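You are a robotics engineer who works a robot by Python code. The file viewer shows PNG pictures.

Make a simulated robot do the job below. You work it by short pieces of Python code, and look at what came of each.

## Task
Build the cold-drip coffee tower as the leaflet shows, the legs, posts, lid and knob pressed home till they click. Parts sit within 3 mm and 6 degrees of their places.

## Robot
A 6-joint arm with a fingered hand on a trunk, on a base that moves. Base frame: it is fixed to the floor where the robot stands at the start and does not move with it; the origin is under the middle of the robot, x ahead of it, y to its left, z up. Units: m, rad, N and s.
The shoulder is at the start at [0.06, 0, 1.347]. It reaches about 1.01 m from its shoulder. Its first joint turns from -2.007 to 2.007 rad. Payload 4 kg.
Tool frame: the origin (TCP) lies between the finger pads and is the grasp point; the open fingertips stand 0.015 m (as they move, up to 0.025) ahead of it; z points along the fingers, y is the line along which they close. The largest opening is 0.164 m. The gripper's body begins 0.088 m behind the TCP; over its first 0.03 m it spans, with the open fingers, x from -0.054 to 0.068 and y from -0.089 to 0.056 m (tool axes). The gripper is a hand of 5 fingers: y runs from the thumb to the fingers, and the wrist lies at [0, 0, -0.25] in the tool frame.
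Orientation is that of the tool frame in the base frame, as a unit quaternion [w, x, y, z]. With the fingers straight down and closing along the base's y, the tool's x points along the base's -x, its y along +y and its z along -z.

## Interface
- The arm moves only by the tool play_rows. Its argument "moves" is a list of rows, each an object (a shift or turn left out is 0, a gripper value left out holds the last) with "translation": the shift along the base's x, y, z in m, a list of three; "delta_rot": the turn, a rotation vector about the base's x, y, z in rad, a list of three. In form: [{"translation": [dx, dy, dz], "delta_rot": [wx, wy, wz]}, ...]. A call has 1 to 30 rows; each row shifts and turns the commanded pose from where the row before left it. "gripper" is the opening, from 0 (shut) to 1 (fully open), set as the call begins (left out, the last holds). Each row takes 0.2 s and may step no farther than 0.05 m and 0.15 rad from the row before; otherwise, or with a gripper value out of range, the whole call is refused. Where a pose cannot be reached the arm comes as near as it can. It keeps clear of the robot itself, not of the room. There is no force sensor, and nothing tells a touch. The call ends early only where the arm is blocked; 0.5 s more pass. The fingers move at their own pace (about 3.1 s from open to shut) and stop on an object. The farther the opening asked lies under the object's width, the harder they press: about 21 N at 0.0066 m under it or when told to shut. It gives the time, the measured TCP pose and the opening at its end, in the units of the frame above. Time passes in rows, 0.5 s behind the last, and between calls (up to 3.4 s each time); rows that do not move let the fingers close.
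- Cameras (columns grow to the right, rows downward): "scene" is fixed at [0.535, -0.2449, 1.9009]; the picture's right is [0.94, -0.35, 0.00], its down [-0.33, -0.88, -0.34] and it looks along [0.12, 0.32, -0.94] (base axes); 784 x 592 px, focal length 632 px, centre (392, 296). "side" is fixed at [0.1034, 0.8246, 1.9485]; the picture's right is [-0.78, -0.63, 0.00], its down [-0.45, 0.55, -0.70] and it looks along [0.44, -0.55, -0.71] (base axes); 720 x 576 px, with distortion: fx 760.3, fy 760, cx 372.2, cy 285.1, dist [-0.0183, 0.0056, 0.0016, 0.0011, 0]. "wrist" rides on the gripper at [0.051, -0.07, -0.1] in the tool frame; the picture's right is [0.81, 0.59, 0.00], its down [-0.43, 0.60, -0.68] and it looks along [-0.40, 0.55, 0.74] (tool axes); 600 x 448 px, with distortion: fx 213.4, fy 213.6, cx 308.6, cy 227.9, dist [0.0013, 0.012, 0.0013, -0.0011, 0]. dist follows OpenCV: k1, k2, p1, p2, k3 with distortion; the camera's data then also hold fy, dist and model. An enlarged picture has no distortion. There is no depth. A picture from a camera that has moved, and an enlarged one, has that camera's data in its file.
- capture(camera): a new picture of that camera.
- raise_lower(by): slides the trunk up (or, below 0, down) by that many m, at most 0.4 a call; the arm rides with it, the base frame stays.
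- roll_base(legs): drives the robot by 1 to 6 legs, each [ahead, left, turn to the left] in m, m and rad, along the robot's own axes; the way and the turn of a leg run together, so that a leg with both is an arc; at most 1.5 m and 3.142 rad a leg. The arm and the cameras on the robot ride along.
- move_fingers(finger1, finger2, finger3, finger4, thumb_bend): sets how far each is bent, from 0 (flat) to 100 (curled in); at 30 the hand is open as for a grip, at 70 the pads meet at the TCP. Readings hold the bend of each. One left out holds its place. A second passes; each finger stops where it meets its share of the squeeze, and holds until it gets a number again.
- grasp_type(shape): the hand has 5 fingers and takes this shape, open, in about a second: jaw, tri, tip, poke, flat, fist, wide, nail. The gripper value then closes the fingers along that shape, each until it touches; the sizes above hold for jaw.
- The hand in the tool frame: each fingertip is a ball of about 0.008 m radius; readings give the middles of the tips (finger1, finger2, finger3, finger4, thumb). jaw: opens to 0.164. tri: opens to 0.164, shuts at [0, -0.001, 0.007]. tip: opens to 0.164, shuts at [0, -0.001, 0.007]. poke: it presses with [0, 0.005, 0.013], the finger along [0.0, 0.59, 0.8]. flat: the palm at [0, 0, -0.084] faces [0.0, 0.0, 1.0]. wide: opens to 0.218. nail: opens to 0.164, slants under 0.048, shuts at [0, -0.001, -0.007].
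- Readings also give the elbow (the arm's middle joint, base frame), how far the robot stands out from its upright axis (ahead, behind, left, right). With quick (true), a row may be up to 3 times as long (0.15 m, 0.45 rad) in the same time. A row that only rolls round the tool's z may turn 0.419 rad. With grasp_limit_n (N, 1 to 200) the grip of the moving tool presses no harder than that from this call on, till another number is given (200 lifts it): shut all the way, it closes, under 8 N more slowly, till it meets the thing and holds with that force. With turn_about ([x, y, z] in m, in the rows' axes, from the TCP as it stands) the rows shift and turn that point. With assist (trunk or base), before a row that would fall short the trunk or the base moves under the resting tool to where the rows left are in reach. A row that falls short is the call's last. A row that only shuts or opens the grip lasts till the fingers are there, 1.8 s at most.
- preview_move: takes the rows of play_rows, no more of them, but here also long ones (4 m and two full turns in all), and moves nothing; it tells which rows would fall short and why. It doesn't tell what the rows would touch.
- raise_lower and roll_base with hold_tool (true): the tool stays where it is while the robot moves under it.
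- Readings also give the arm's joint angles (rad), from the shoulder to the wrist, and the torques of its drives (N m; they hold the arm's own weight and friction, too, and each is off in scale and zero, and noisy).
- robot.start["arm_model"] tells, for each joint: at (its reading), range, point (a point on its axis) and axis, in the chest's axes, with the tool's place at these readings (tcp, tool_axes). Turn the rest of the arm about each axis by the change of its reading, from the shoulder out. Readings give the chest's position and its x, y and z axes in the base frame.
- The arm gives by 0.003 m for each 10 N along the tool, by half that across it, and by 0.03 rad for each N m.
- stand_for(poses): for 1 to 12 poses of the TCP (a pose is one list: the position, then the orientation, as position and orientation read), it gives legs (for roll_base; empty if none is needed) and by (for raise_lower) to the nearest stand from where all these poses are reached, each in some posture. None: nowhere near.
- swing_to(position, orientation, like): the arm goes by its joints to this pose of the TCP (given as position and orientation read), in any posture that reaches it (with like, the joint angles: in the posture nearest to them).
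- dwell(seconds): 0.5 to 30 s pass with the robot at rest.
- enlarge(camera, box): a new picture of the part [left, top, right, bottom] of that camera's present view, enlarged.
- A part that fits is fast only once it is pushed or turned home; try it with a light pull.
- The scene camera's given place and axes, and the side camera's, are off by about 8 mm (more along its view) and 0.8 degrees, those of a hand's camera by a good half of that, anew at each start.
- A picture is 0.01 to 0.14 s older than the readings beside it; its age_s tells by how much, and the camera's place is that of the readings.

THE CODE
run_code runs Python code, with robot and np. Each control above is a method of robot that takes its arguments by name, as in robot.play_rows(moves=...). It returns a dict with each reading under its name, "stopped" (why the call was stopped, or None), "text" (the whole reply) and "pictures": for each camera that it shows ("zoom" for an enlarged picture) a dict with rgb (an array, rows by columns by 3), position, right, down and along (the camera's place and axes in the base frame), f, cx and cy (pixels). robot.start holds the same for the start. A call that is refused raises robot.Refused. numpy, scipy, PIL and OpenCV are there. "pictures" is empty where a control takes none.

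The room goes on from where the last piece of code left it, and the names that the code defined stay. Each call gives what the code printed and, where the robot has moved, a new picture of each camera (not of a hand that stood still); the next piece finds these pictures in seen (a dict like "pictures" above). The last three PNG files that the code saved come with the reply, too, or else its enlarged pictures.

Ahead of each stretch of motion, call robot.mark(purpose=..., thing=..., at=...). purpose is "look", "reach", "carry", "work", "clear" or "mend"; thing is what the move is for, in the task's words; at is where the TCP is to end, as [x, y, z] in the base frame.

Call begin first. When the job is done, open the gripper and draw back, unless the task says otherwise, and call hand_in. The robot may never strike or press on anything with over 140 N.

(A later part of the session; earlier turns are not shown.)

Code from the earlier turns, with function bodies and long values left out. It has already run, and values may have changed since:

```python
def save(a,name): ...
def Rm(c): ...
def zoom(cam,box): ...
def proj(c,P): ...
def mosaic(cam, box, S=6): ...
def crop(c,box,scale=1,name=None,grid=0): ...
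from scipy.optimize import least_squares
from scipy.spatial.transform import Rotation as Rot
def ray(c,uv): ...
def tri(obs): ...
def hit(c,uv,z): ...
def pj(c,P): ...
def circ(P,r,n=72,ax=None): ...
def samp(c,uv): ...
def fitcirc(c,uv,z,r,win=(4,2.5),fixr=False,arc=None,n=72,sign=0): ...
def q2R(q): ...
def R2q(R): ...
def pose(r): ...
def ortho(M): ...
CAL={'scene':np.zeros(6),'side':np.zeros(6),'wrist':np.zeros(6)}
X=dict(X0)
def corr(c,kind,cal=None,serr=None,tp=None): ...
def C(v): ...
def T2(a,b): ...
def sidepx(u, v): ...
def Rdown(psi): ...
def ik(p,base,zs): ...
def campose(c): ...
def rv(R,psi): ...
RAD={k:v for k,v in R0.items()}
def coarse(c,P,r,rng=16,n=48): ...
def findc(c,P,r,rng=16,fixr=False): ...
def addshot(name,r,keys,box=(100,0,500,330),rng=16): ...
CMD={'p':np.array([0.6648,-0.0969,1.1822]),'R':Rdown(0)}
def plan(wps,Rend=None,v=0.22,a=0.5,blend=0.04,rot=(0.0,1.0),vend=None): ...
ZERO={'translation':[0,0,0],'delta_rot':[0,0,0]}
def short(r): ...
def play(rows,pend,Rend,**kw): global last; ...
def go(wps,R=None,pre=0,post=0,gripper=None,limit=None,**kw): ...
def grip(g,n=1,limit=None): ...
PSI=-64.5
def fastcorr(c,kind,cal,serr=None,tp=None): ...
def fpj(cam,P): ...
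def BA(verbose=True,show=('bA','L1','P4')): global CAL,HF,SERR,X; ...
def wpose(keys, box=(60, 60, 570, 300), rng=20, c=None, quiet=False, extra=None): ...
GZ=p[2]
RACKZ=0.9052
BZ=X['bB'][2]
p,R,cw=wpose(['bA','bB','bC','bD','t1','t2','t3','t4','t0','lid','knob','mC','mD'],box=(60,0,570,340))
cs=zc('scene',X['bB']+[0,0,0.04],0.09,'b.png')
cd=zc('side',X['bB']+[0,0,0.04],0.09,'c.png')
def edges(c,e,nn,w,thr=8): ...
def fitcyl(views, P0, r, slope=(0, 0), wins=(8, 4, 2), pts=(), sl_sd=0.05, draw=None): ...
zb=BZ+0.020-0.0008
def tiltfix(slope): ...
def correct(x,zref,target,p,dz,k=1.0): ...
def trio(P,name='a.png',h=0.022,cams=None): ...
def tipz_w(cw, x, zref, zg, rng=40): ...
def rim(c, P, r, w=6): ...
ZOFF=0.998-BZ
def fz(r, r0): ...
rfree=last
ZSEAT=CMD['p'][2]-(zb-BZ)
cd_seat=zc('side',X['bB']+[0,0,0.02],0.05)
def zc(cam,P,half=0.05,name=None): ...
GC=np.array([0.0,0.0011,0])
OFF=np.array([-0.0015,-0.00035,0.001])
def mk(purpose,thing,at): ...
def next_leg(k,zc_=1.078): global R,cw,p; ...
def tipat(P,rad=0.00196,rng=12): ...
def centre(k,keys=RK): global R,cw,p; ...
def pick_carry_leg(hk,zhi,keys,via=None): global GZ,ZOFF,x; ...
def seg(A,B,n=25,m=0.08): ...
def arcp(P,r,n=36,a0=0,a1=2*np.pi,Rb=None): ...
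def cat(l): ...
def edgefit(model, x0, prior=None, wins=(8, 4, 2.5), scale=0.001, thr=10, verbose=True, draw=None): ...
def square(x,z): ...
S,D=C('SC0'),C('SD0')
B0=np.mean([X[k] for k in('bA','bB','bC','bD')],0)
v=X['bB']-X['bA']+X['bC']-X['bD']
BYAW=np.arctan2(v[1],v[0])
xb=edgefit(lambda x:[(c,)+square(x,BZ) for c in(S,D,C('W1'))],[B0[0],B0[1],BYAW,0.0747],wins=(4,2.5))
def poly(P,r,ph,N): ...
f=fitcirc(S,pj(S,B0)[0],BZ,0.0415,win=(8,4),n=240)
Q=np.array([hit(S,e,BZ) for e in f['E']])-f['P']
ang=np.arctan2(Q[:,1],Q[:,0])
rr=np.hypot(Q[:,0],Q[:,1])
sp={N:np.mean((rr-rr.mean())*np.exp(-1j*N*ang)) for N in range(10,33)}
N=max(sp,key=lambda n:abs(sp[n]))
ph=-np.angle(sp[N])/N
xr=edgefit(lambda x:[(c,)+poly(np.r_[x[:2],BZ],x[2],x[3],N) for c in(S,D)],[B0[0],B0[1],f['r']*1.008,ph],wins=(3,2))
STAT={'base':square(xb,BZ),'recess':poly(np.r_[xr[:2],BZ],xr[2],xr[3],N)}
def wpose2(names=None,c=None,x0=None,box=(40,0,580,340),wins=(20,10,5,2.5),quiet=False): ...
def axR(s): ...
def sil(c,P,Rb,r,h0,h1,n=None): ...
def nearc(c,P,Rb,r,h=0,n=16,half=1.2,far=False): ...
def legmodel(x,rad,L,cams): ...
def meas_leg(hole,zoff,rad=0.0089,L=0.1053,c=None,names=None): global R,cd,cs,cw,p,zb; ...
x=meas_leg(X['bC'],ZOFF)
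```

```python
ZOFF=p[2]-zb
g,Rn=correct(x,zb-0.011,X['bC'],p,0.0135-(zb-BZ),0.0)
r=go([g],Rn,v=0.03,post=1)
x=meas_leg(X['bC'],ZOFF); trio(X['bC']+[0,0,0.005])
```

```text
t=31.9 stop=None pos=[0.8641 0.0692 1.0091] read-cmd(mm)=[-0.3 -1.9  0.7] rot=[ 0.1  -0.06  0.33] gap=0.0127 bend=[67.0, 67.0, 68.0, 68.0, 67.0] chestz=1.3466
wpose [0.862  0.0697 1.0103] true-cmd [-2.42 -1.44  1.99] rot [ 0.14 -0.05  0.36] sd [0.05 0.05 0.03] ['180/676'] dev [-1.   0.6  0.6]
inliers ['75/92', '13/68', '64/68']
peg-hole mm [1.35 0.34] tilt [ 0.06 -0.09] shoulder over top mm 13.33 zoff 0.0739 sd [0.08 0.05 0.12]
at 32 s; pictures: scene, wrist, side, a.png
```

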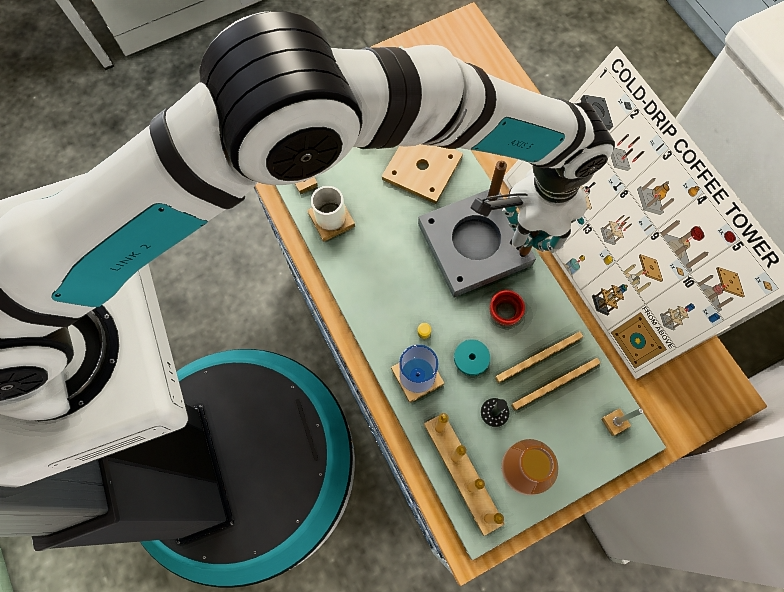

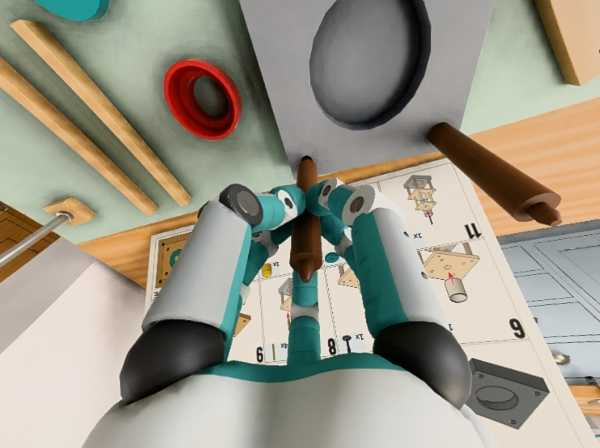

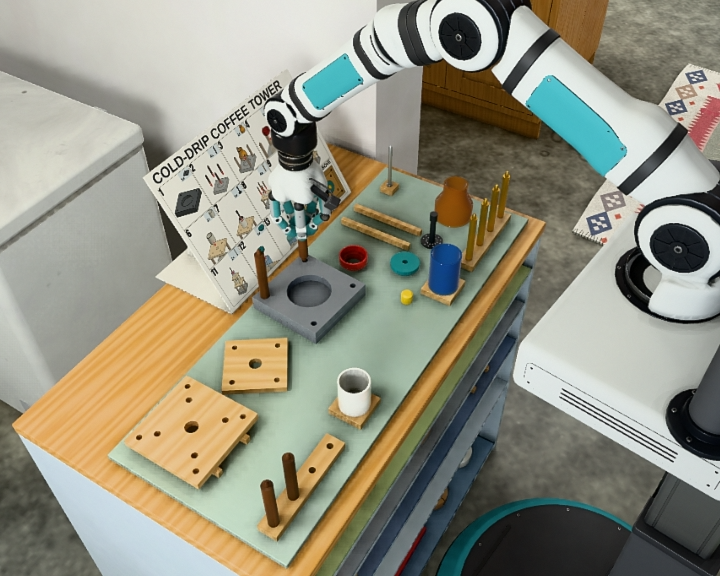

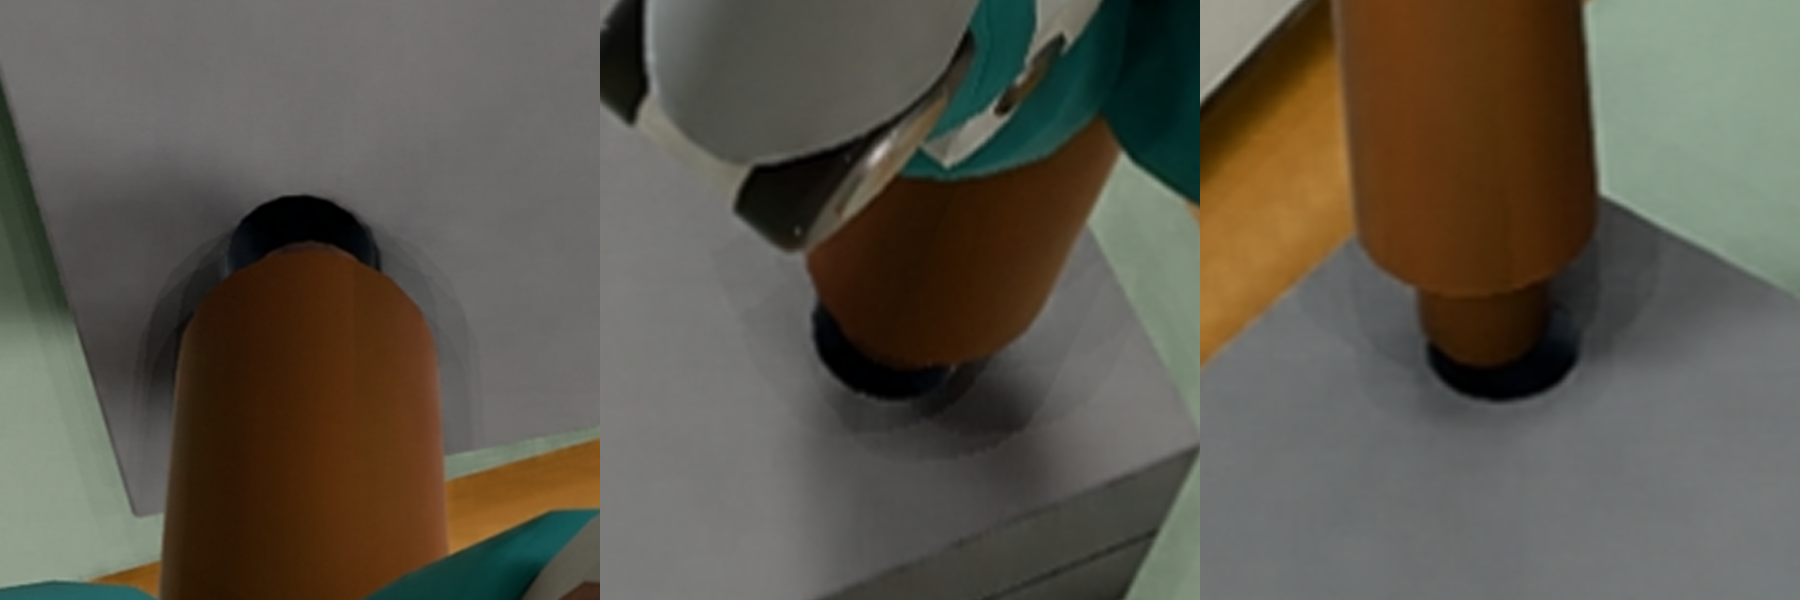

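```python
def insert(hole,x,thing='leg',press=0.008,rad=0.0089,L=0.1053,k=0.85,names=None):
    global rfree,ZSEAT,cd_seat,zb
    mk('work',thing,np.r_[hole[:2],hole[2]+ZOFF])
    rfree=last; ZSEAT=CMD['p'][2]-(zb-hole[2]); d=(hole[:2]-x[:2])*k; c0=CMD['p'].copy()
    r=go([c0+np.r_[d,-0.0008],c0+np.r_[d,-0.008]],v=0.015,blend=0.0005); F=fz(r,rfree); print('entry N',F)
    if F[0]>4: print('does not enter'); return False
    r=go([np.r_[CMD['p'][:2],ZSEAT-press]],v=0.025,post=1); print('press N',fz(r,rfree))
    cd_seat=zc('side',hole+[0,0,0.02])
    r=go([np.r_[CMD['p'][:2],ZSEAT+0.001]],v=0.025); F=fz(r,rfree); print('pull N',F)
    if F[0]>-1.8:
        r=go([CMD['p']+[0,0,float(np.clip((F[0]+3)/3.0,0.5,1.5))*1e-3]],v=0.025); F=fz(r,rfree); print('pull N',F)
    meas_leg(hole,ZOFF,rad,L,names=names)
    print('rim rise mm: seated',rim(cd_seat,hole,rad),'now',rim(cd,hole,rad)); trio(hole+[0,0,0.005]); return True
ZOFF=p[2]-zb
insert(X['bC'],x)
```

```text
t=32.8 stop=None pos=[0.8617 0.069  1.0008] read-cmd(mm)=[-1.5 -1.8  0.4] rot=[0.06 0.1  0.33] gap=0.013 bend=[67.0, 67.0, 68.0, 68.0, 67.0] chestz=1.3466
entry N [-0.5 -0.9]
t=33.9 stop=None pos=[0.8622 0.0684 0.9969] read-cmd(mm)=[-1.  -2.4  9.9] rot=[ 0.04 -0.16  0.33] gap=0.0131 bend=[67.0, 67.0, 68.0, 68.0, 66.0] chestz=1.3469
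press N [20.4  8.7]
t=34.7 stop=None pos=[0.8623 0.0684 0.9973] read-cmd(mm)=[-0.9 -2.4  1.3] rot=[-0.13  0.22  0.39] gap=0.0131 bend=[67.0, 67.0, 68.0, 68.0, 66.0] chestz=1.3466
pull N [-0.2 -3.1]
t=35.2 stop=None pos=[0.8617 0.0683 0.9974] read-cmd(mm)=[-1.5 -2.5  0.4] rot=[-0.04  0.16  0.39] gap=0.0131 bend=[67.0, 67.0, 68.0, 68.0, 66.0] chestz=1.3472
pull N [-3.3 -3.8]
wpose [0.8608 0.0695 0.9973] true-cmd [-2.41 -1.33  0.34] rot [0.09 0.05 0.37] sd [0.05 0.05 0.03] ['152/676'] dev [-0.   0.4 -0.4]
inliers ['86/92', '30/68', '64/68']
peg-hole mm [ 0.06 -0.11] tilt [0.11 0.11] shoulder over top mm 0.16 zoff 0.074 sd [0.05 0.03 0.09]
rim rise mm: seated 0.35 now 0.33
at 35 s; pictures: scene, wrist, side, a.png
```

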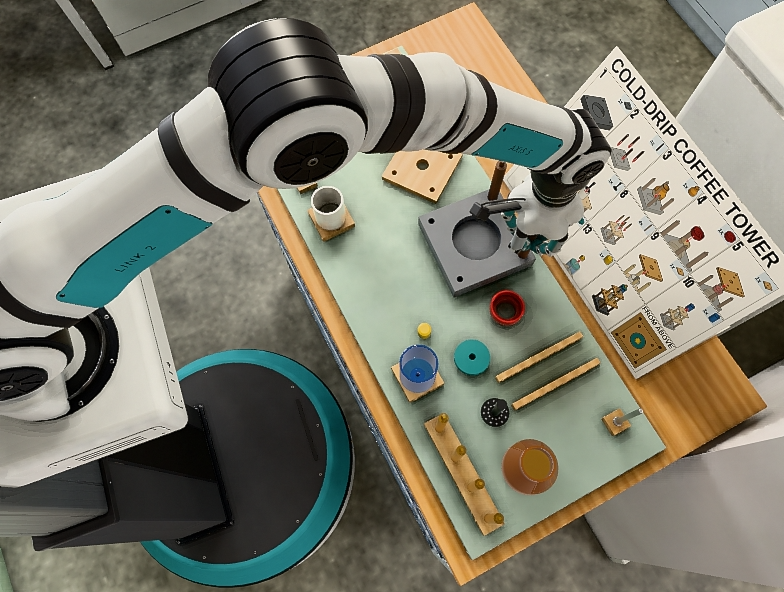

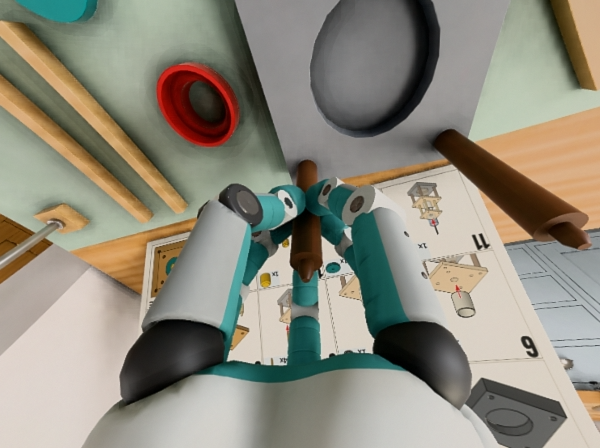

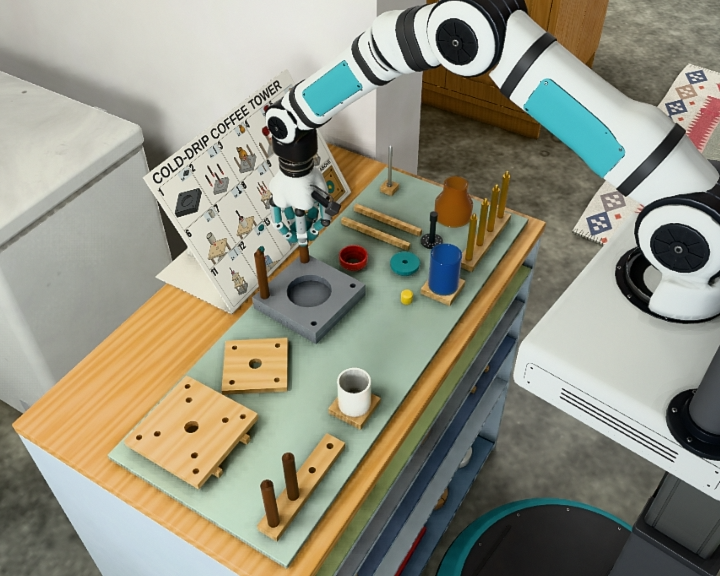

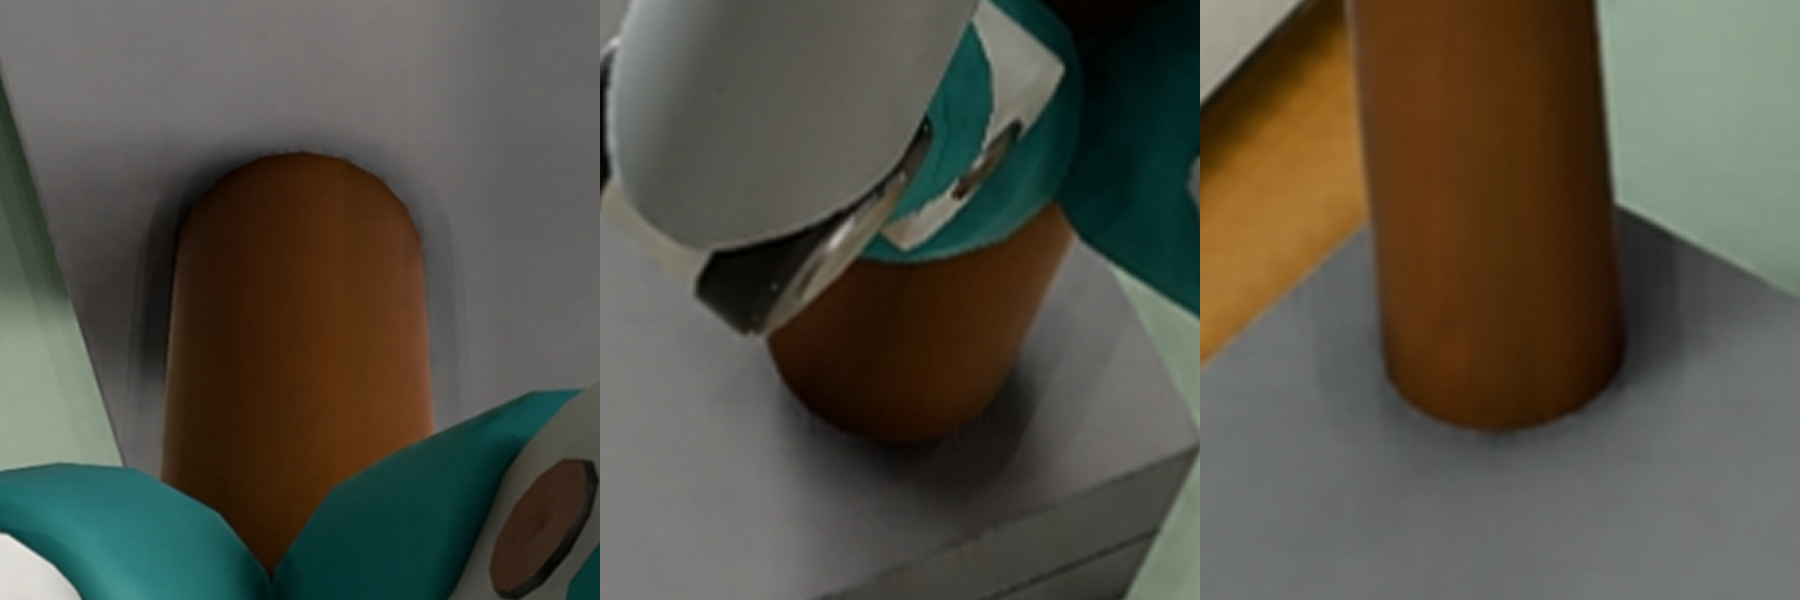

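```python
OFF=np.array([-0.0016,-0.0030,0.0005]); GC=np.array([0.0,0.0008,0])
RK=['L1','L2','t0','t1','t2','t3','t4','lid','knob','mA','mB','miA','mD','miD','m0','bA','bD','mC','miC']
next_leg('L2')
X['LC']=tipat(X['bC']+[0,0,0.1163]);RAD['LC']=0.00196
STAT.pop('bC'); STAT['LC']=arcp(X['LC'],0.00196,16); STAT['LCs']=arcp(X['bC']+[0,0,0.1053],0.0089,24)
```

```text
t=36.7 stop=None pos=[0.8617 0.07   0.998 ] read-cmd(mm)=[-1.5 -0.8  1. ] rot=[0.   0.   0.33] gap=0.0362 bend=[61.0, 61.0, 62.0, 61.0, 61.0] chestz=1.3473
t=40.9 stop=None pos=[0.5448 0.4468 0.9814] read-cmd(mm)=[-2.4 -2.   0.9] rot=[0.   0.   0.33] gap=0.036 bend=[61.0, 61.0, 61.0, 61.0, 61.0] chestz=1.3467
wpose [0.544  0.4474 0.9819] true-cmd [-3.25 -1.39  1.43] rot [ 0.09 -0.03  0.33] sd [0.18 0.06 0.13] res {'L2': 0.1, 't0': 0.2, 't1': 0.1, 't2': 0.1, 'miA': 0.2, 'mD': 0.9, 'm0': 0.2, 'bD': 0.3}
leg - grip centre mm [ 1.6516 -1.6135]
scene not found (np.float64(0.0024171010158680222), np.float64(0.4053173381279188))
one view [0.8601 0.0703 1.0394] diff mm [ 0.01 -0.2   0.  ]
at 41 s; pictures: scene, wrist, side, a.png
```

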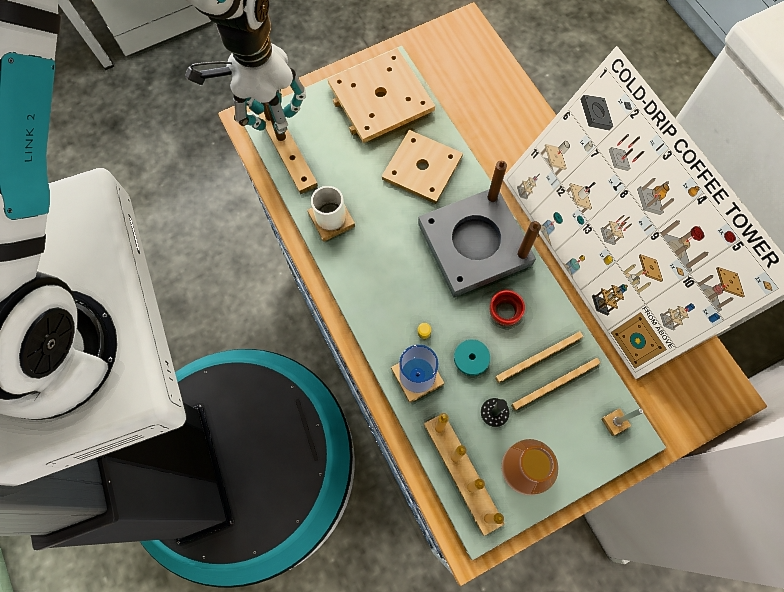

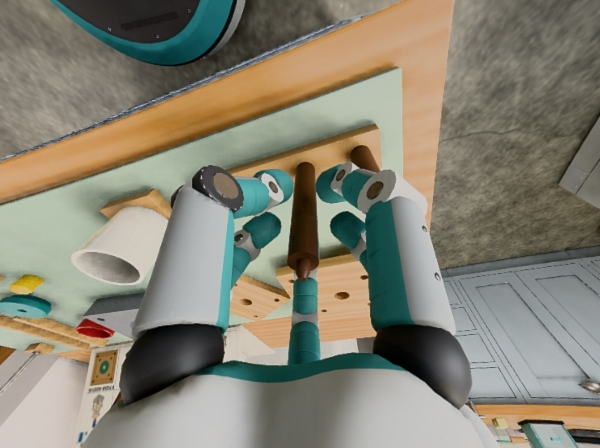

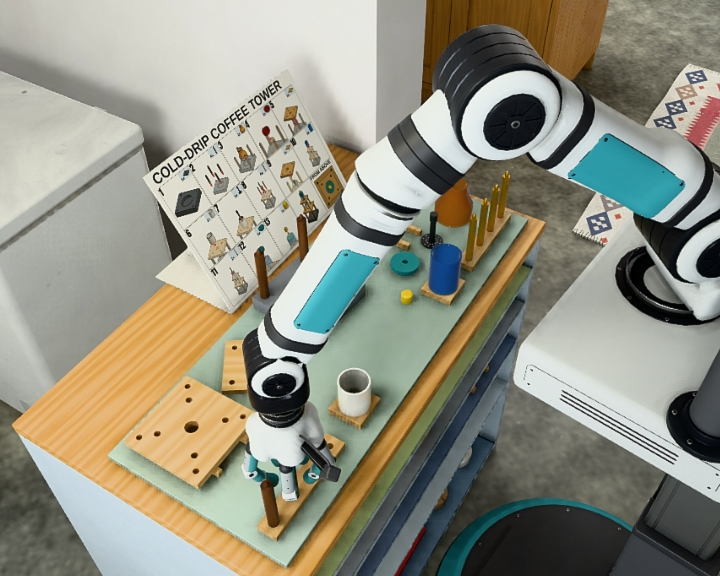

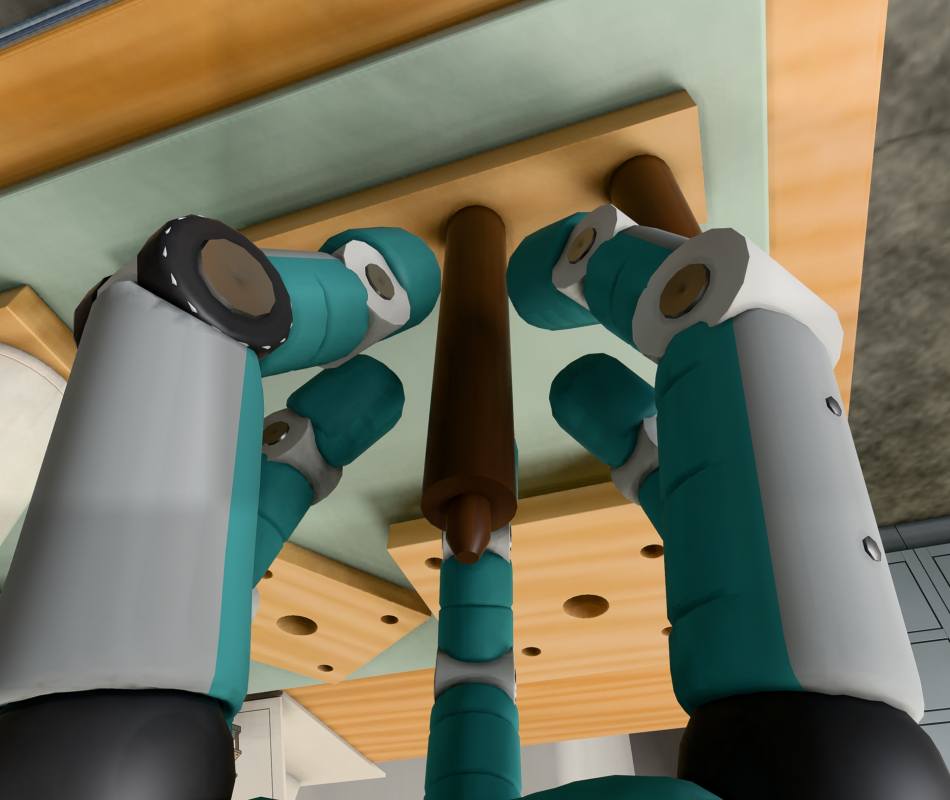

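```python
def close_on(P,g=0.0,k=0.75,limit=None,n=1):
    d=(P-(p+R@GC))[:2]*k; kw={'gripper':float(g)}
    if limit is not None: kw['grasp_limit_n']=limit
    if np.linalg.norm(d)<0.0005: return play([ZERO]*n,CMD['p'],CMD['R'],**kw)
    return play([{'translation':[float(d[0]),float(d[1]),0],'delta_rot':[0,0,0]}]+[ZERO]*n,CMD['p']+np.r_[d,0],CMD['R'],**kw)
def pick_carry_leg(lk,hk,zhi):
    global ZOFF,x,GZ
    GZ=p[2]
    r=close_on(X[lk],n=3)
    assert r['finger_gap']<0.016
    ZOFF=GZ-RACKZ-0.0008
    tgt=np.r_[X[hk][:2],BZ+ZOFF+0.018]-Rdown(PSI)@GC; g=tgt-OFFB
    mk('carry','leg',tgt)
    c0=CMD['p'].copy()
    r=go([np.r_[c0[:2],zhi],np.r_[g[:2],zhi],g],v=0.2,a=0.35,blend=[0.035,0.025],post=1)
    x=meas_leg(X[hk],ZOFF); trio(X[hk]+[0,0,0.005])
OFFB=np.array([-0.0028,-0.0012,0.0015])
pick_carry_leg('L2','bD',1.06)
```

```text
t=42.2 stop=None pos=[0.5459 0.4459 0.9818] read-cmd(mm)=[-2.5 -1.7  1.3] rot=[0.   0.   0.33] gap=0.0106 bend=[66.0, 66.0, 66.0, 66.0, 68.0] chestz=1.3467
t=46.0 stop=None pos=[0.7456 0.062  1.018 ] read-cmd(mm)=[-0.8 -3.9  2.4] rot=[0.   0.   0.33] gap=0.0125 bend=[68.0, 67.0, 67.0, 67.0, 67.0] chestz=1.3467
wpose [0.745  0.0629 1.0181] true-cmd [-1.39 -3.01  2.55] rot [ 0.07 -0.07  0.33] sd [0.05 0.04 0.04] ['306/692'] dev [-0.   0.4 -0.4]
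inliers ['81/92', '27/68', '53/68']
peg-hole mm [ 1.79 -1.39] tilt [-0.18 -0.47] shoulder over top mm 19.41 zoff 0.0756 sd [0.06 0.03 0.12]
at 46 s; pictures: scene, wrist, side, a.png
```

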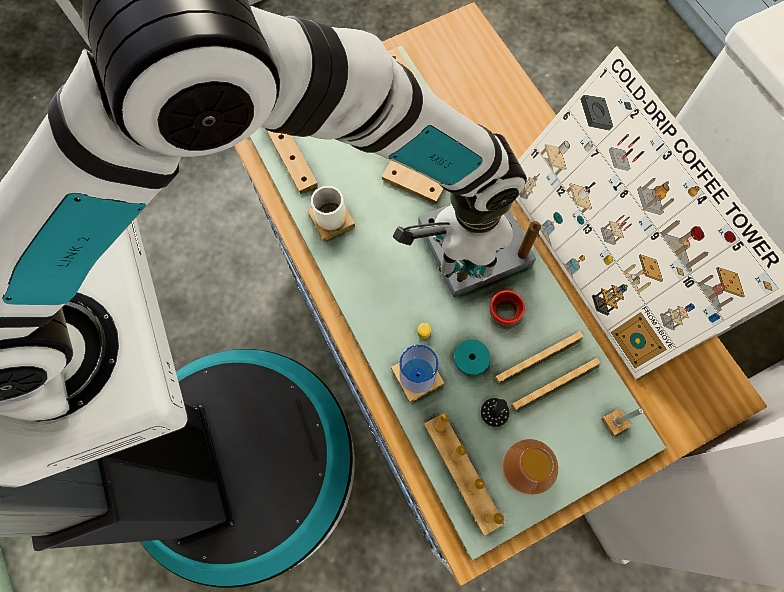

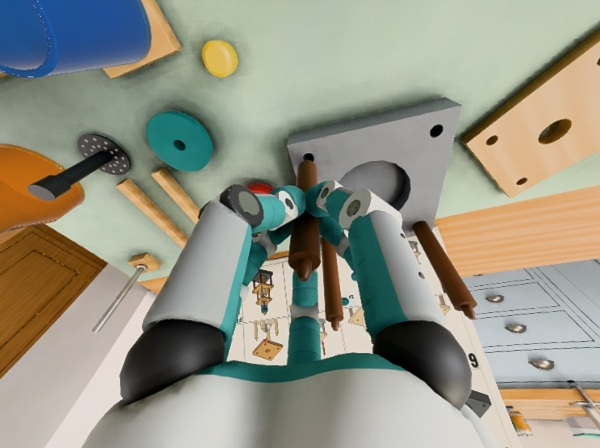

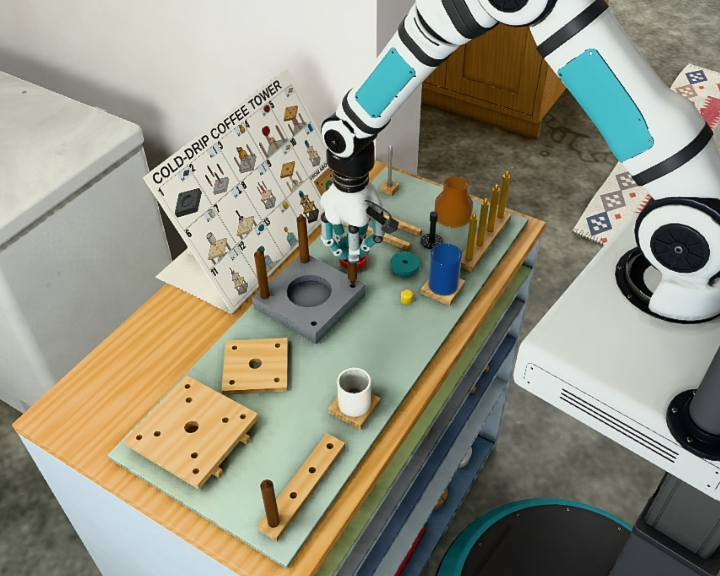

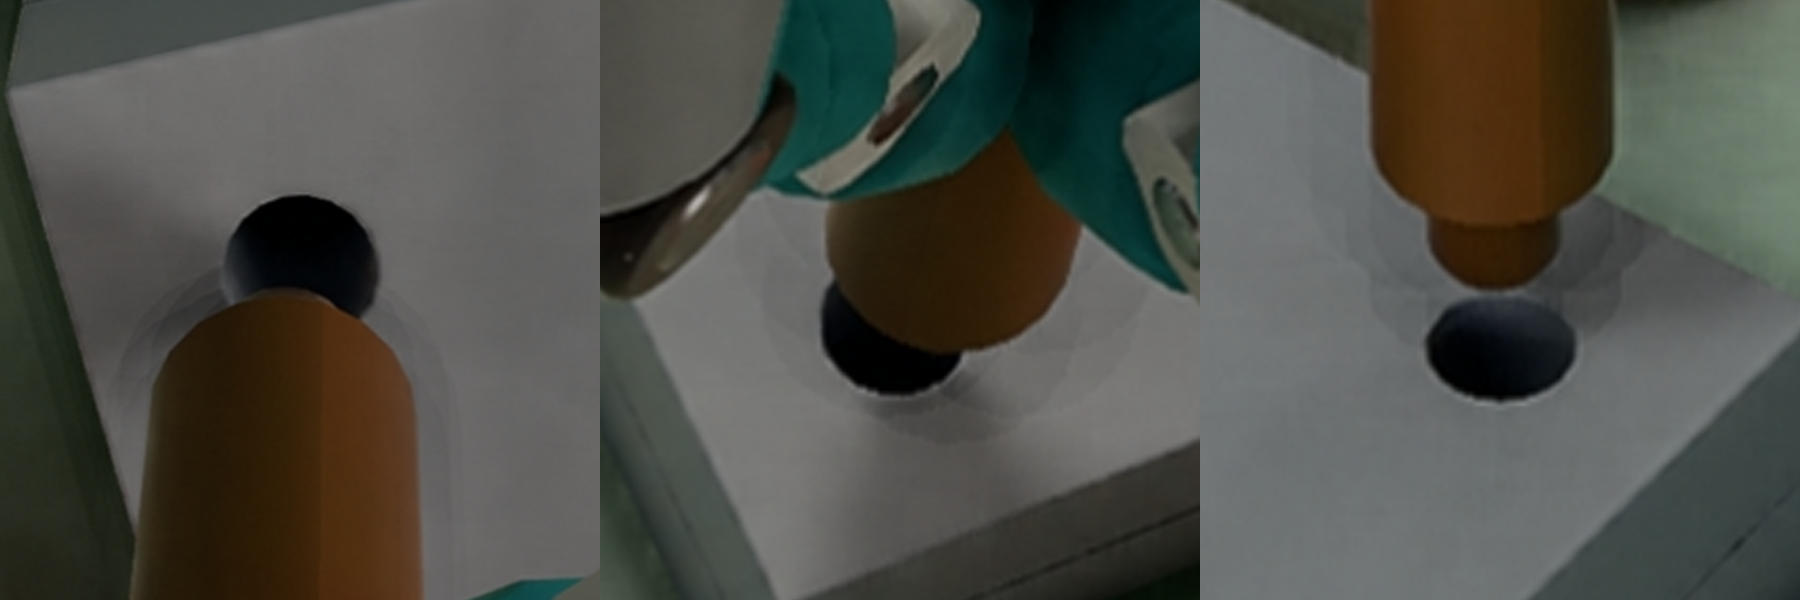

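```python
def align_insert(hole,thing='leg',rad=0.0089,L=0.1053,names=None,press=0.008):
    global x,ZOFF
    ZOFF=p[2]-zb
    tgt=x[:2]+(hole[:2]-x[:2])*0.85
    g,Rn=correct(x,zb-0.011,tgt,p,0.0135-(zb-hole[2]),0.8 if np.linalg.norm(x[2:4])>0.012 else 0.0)
    r=go([g],Rn,v=0.03,post=1)
    x=meas_leg(hole,ZOFF,rad,L,names=names); trio(hole+[0,0,0.005])
    ZOFF=p[2]-zb
    if np.linalg.norm(x[:2]-hole[:2])<0.0017 and np.linalg.norm(x[2:4])<0.02: return insert(hole,x,thing,press,rad,L,names=names)
    print('not lined up')
align_insert(X['bD'])
```

```text
t=46.7 stop=None pos=[0.7424 0.0644 1.0119] read-cmd(mm)=[-2.4 -2.7  2.2] rot=[0.   0.   0.33] gap=0.0125 bend=[68.0, 67.0, 67.0, 67.0, 67.0] chestz=1.3467
wpose [0.7424 0.0655 1.012 ] true-cmd [-2.42 -1.59  2.4 ] rot [ 0.05 -0.08  0.34] sd [0.05 0.05 0.04] ['278/692'] dev [ 0.3  0.4 -0.5]
inliers ['78/92', '24/68', '40/68']
peg-hole mm [-0.77  1.19] tilt [-0.27 -0.43] shoulder over top mm 13.48 zoff 0.0754 sd [0.07 0.03 0.14]
t=47.7 stop=None pos=[0.7447 0.0643 1.0035] read-cmd(mm)=[-0.8 -1.8  1.8] rot=[-0.1   0.06  0.33] gap=0.0125 bend=[68.0, 67.0, 67.0, 67.0, 67.0] chestz=1.3467
entry N [ 0.9 -3. ]
t=48.7 stop=None pos=[0.7438 0.0633 0.9984] read-cmd(mm)=[-1.7 -2.8 10.2] rot=[ 0.04 -0.16  0.23] gap=0.0129 bend=[68.0, 68.0, 68.0, 67.0, 67.0] chestz=1.3478
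press N [20.5 12.2]
t=49.5 stop=None pos=[0.7436 0.0635 0.9988] read-cmd(mm)=[-1.9 -2.6  1.6] rot=[0.06 0.1  0.23] gap=0.0136 bend=[68.0, 68.0, 68.0, 67.0, 66.0] chestz=1.3466
pull N [-1.4 -2.5]
t=49.9 stop=None pos=[0.7442 0.0634 0.9985] read-cmd(mm)=[-1.3 -2.7  0.8] rot=[0.   0.   0.33] gap=0.0136 bend=[68.0, 68.0, 68.0, 67.0, 66.0] chestz=1.3467
pull N [-5.5 -3.8]
wpose [0.7436 0.065  0.9986] true-cmd [-1.86 -1.11  0.89] rot [ 0.04 -0.04  0.33] sd [0.04 0.05 0.04] ['221/692'] dev [0.5 0.9 0.3]
inliers ['77/92', '16/68', '58/68']
peg-hole mm [ 0.15 -0.11] tilt [-0.07  0.07] shoulder over top mm 0.11 zoff 0.0753 sd [0.05 0.04 0.11]
rim rise mm: seated 0.43 now 0.37
at 50 s; pictures: scene, wrist, side, a.png
```

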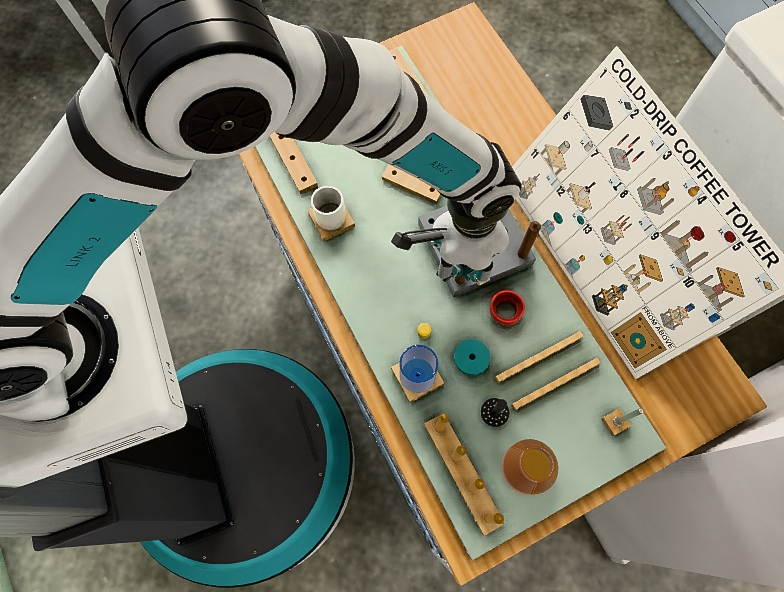

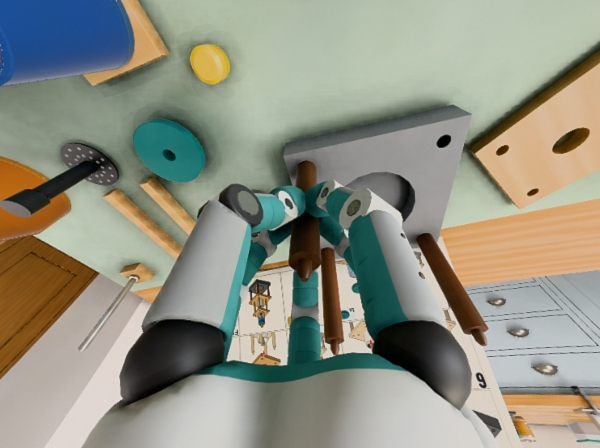

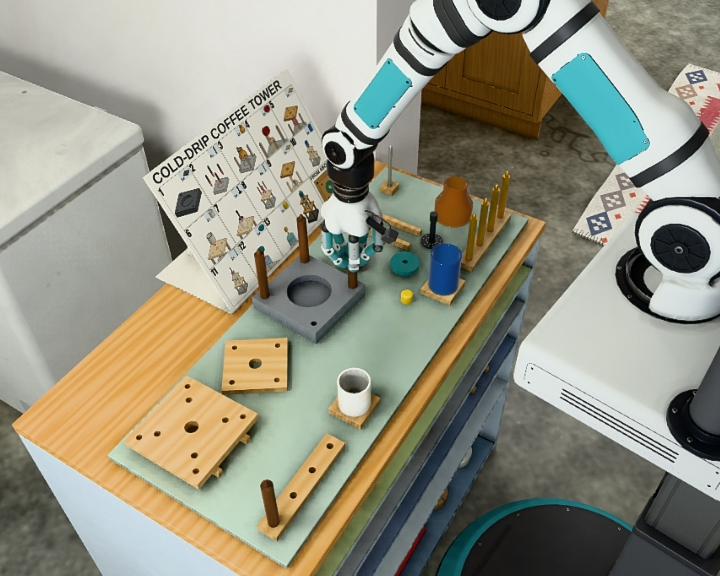

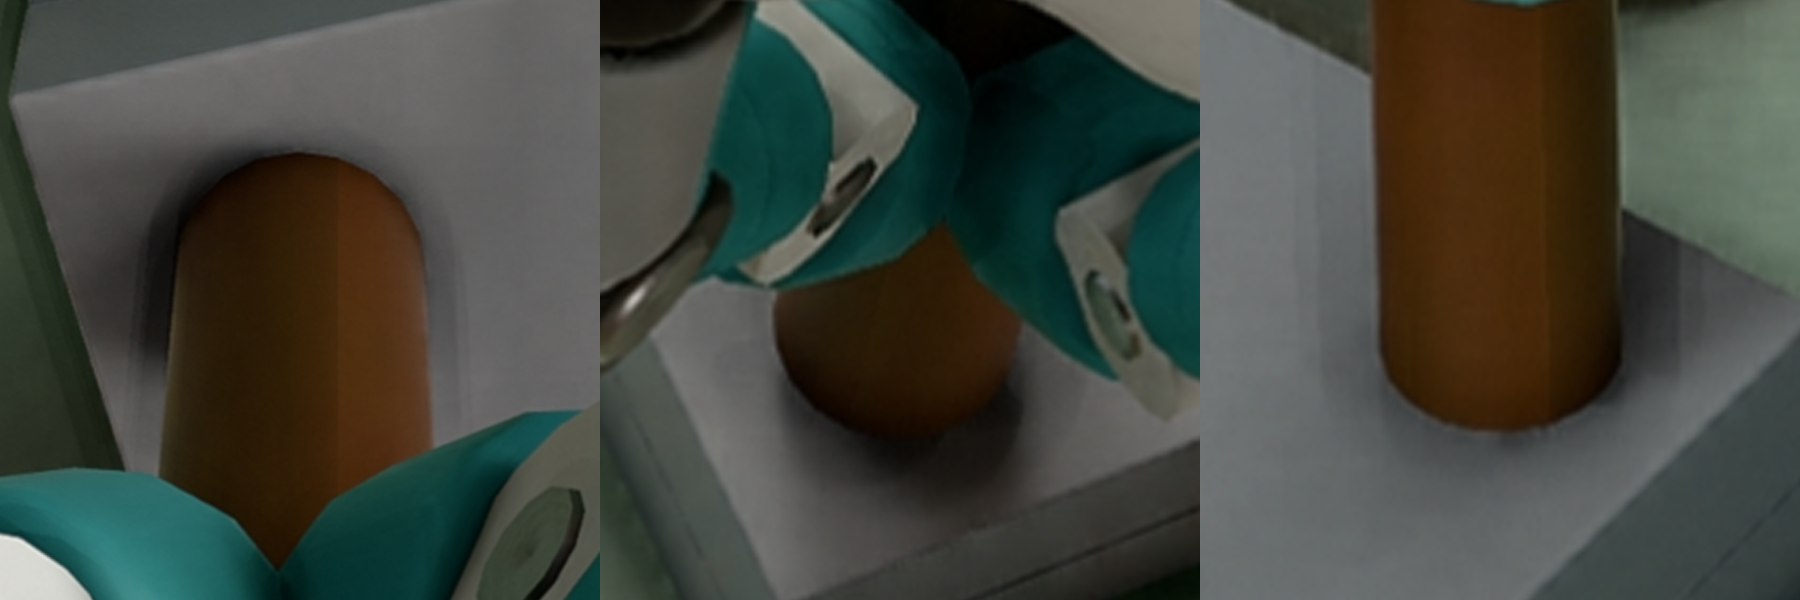

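```python
OFF=np.array([-0.0020,-0.0020,0.001])
next_leg('L1')
X['LD']=tipat(X['bD']+[0,0,0.1163]);RAD['LD']=0.00196
STAT.pop('bD'); STAT['LD']=arcp(X['LD'],0.00196,16); STAT['LDs']=arcp(X['bD']+[0,0,0.1053],0.0089,24)
```

```text
t=51.3 stop=None pos=[0.7441 0.065  0.9987] read-cmd(mm)=[-1.4 -1.1  1. ] rot=[0.   0.   0.33] gap=0.037 bend=[61.0, 61.0, 61.0, 61.0, 61.0] chestz=1.3469
t=55.4 stop=None pos=[0.5424 0.4929 0.9819] read-cmd(mm)=[ 1.3 -4.4  1.9] rot=[0.   0.   0.23] gap=0.0367 bend=[61.0, 61.0, 61.0, 61.0, 61.0] chestz=1.3478
wpose [0.54   0.4931 0.9821] true-cmd [-1.07 -4.18  2.05] rot [ 0.12 -0.03  0.32] sd [0.24 0.07 0.17] res {'L1': 0.2, 't1': 0.0, 't2': 0.3, 'mA': 0.2, 'mB': 0.1, 'miA': 0.2, 'mD': 0.2, 'miD': 0.2}
leg - grip centre mm [-0.9295  2.1768]
side not found None
one view [0.7444 0.0653 1.0395] diff mm [0.11 0.19 0.  ]
at 55 s; pictures: scene, wrist, side, a.png
```

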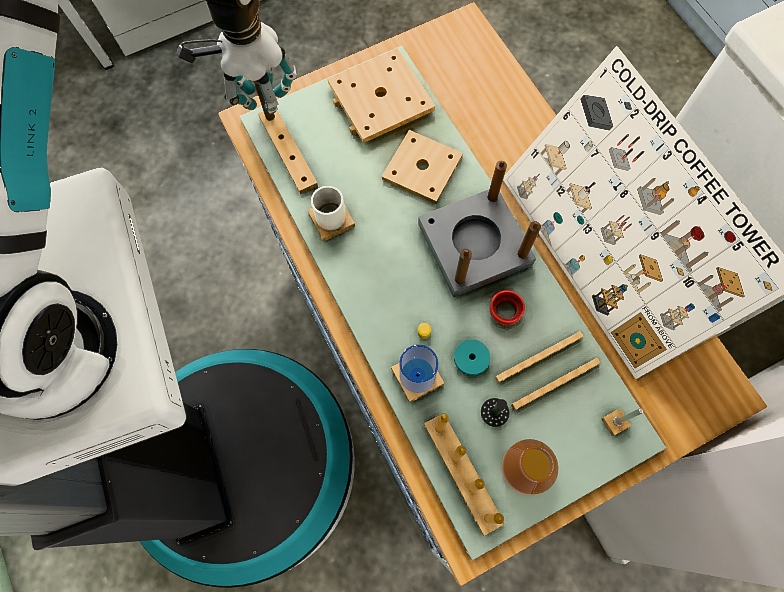

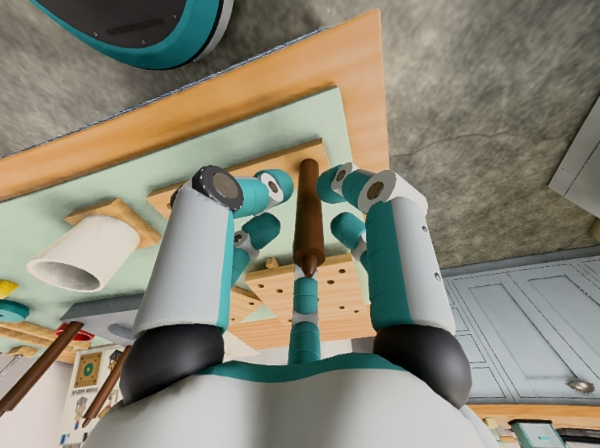

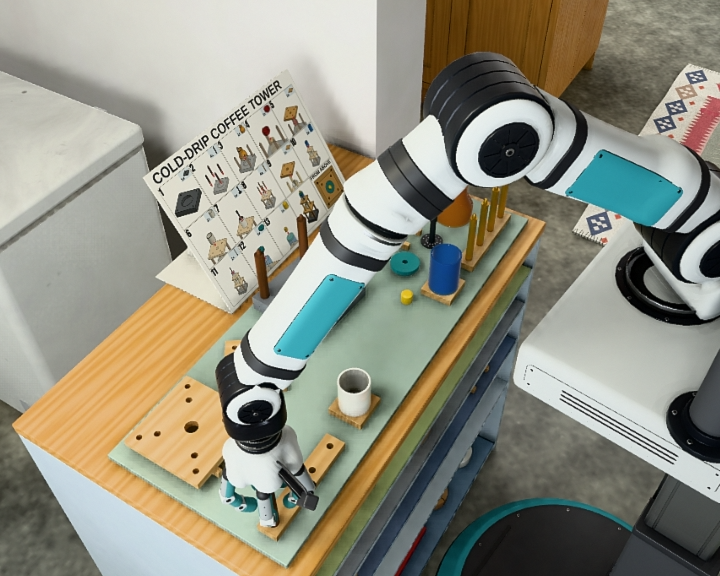

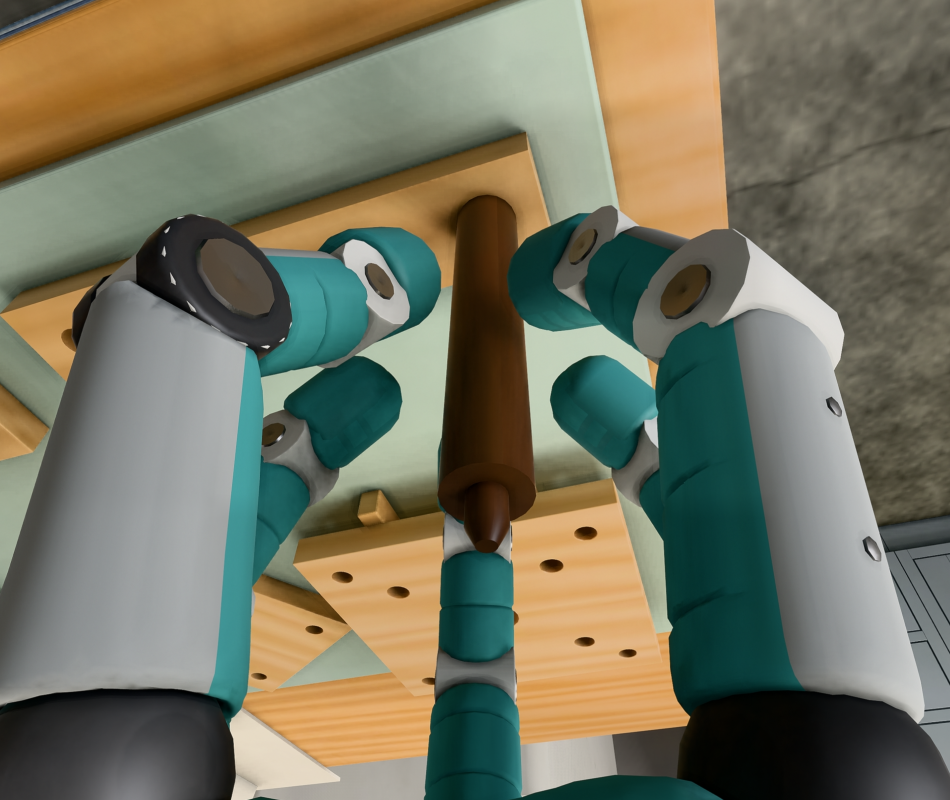

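```python
OFFB=np.array([-0.0022,-0.0013,0.002])
pick_carry_leg('L1','bA',1.05)
```

```text
t=56.6 stop=None pos=[0.5393 0.495  0.9816] read-cmd(mm)=[-1.1 -3.9  1.6] rot=[0.   0.   0.33] gap=0.01 bend=[66.0, 66.0, 65.0, 65.0, 67.0] chestz=1.3478
t=60.2 stop=None pos=[0.7399 0.1812 1.0163] read-cmd(mm)=[-0.5 -0.7  1.1] rot=[0.   0.   0.33] gap=0.0122 bend=[68.0, 68.0, 67.0, 67.0, 67.0] chestz=1.3471
wpose [0.7393 0.1817 1.0164] true-cmd [-1.1  -0.19  1.18] rot [ 0.07 -0.06  0.33] sd [0.05 0.05 0.03] ['306/708'] dev [-0.2  0.2  0.1]
inliers ['58/92', '43/68', '58/68']
peg-hole mm [ 1.54 -0.67] tilt [-0.21  0.33] shoulder over top mm 18.14 zoff 0.0751 sd [0.06 0.04 0.16]
at 60 s; pictures: scene, wrist, side, a.png
```

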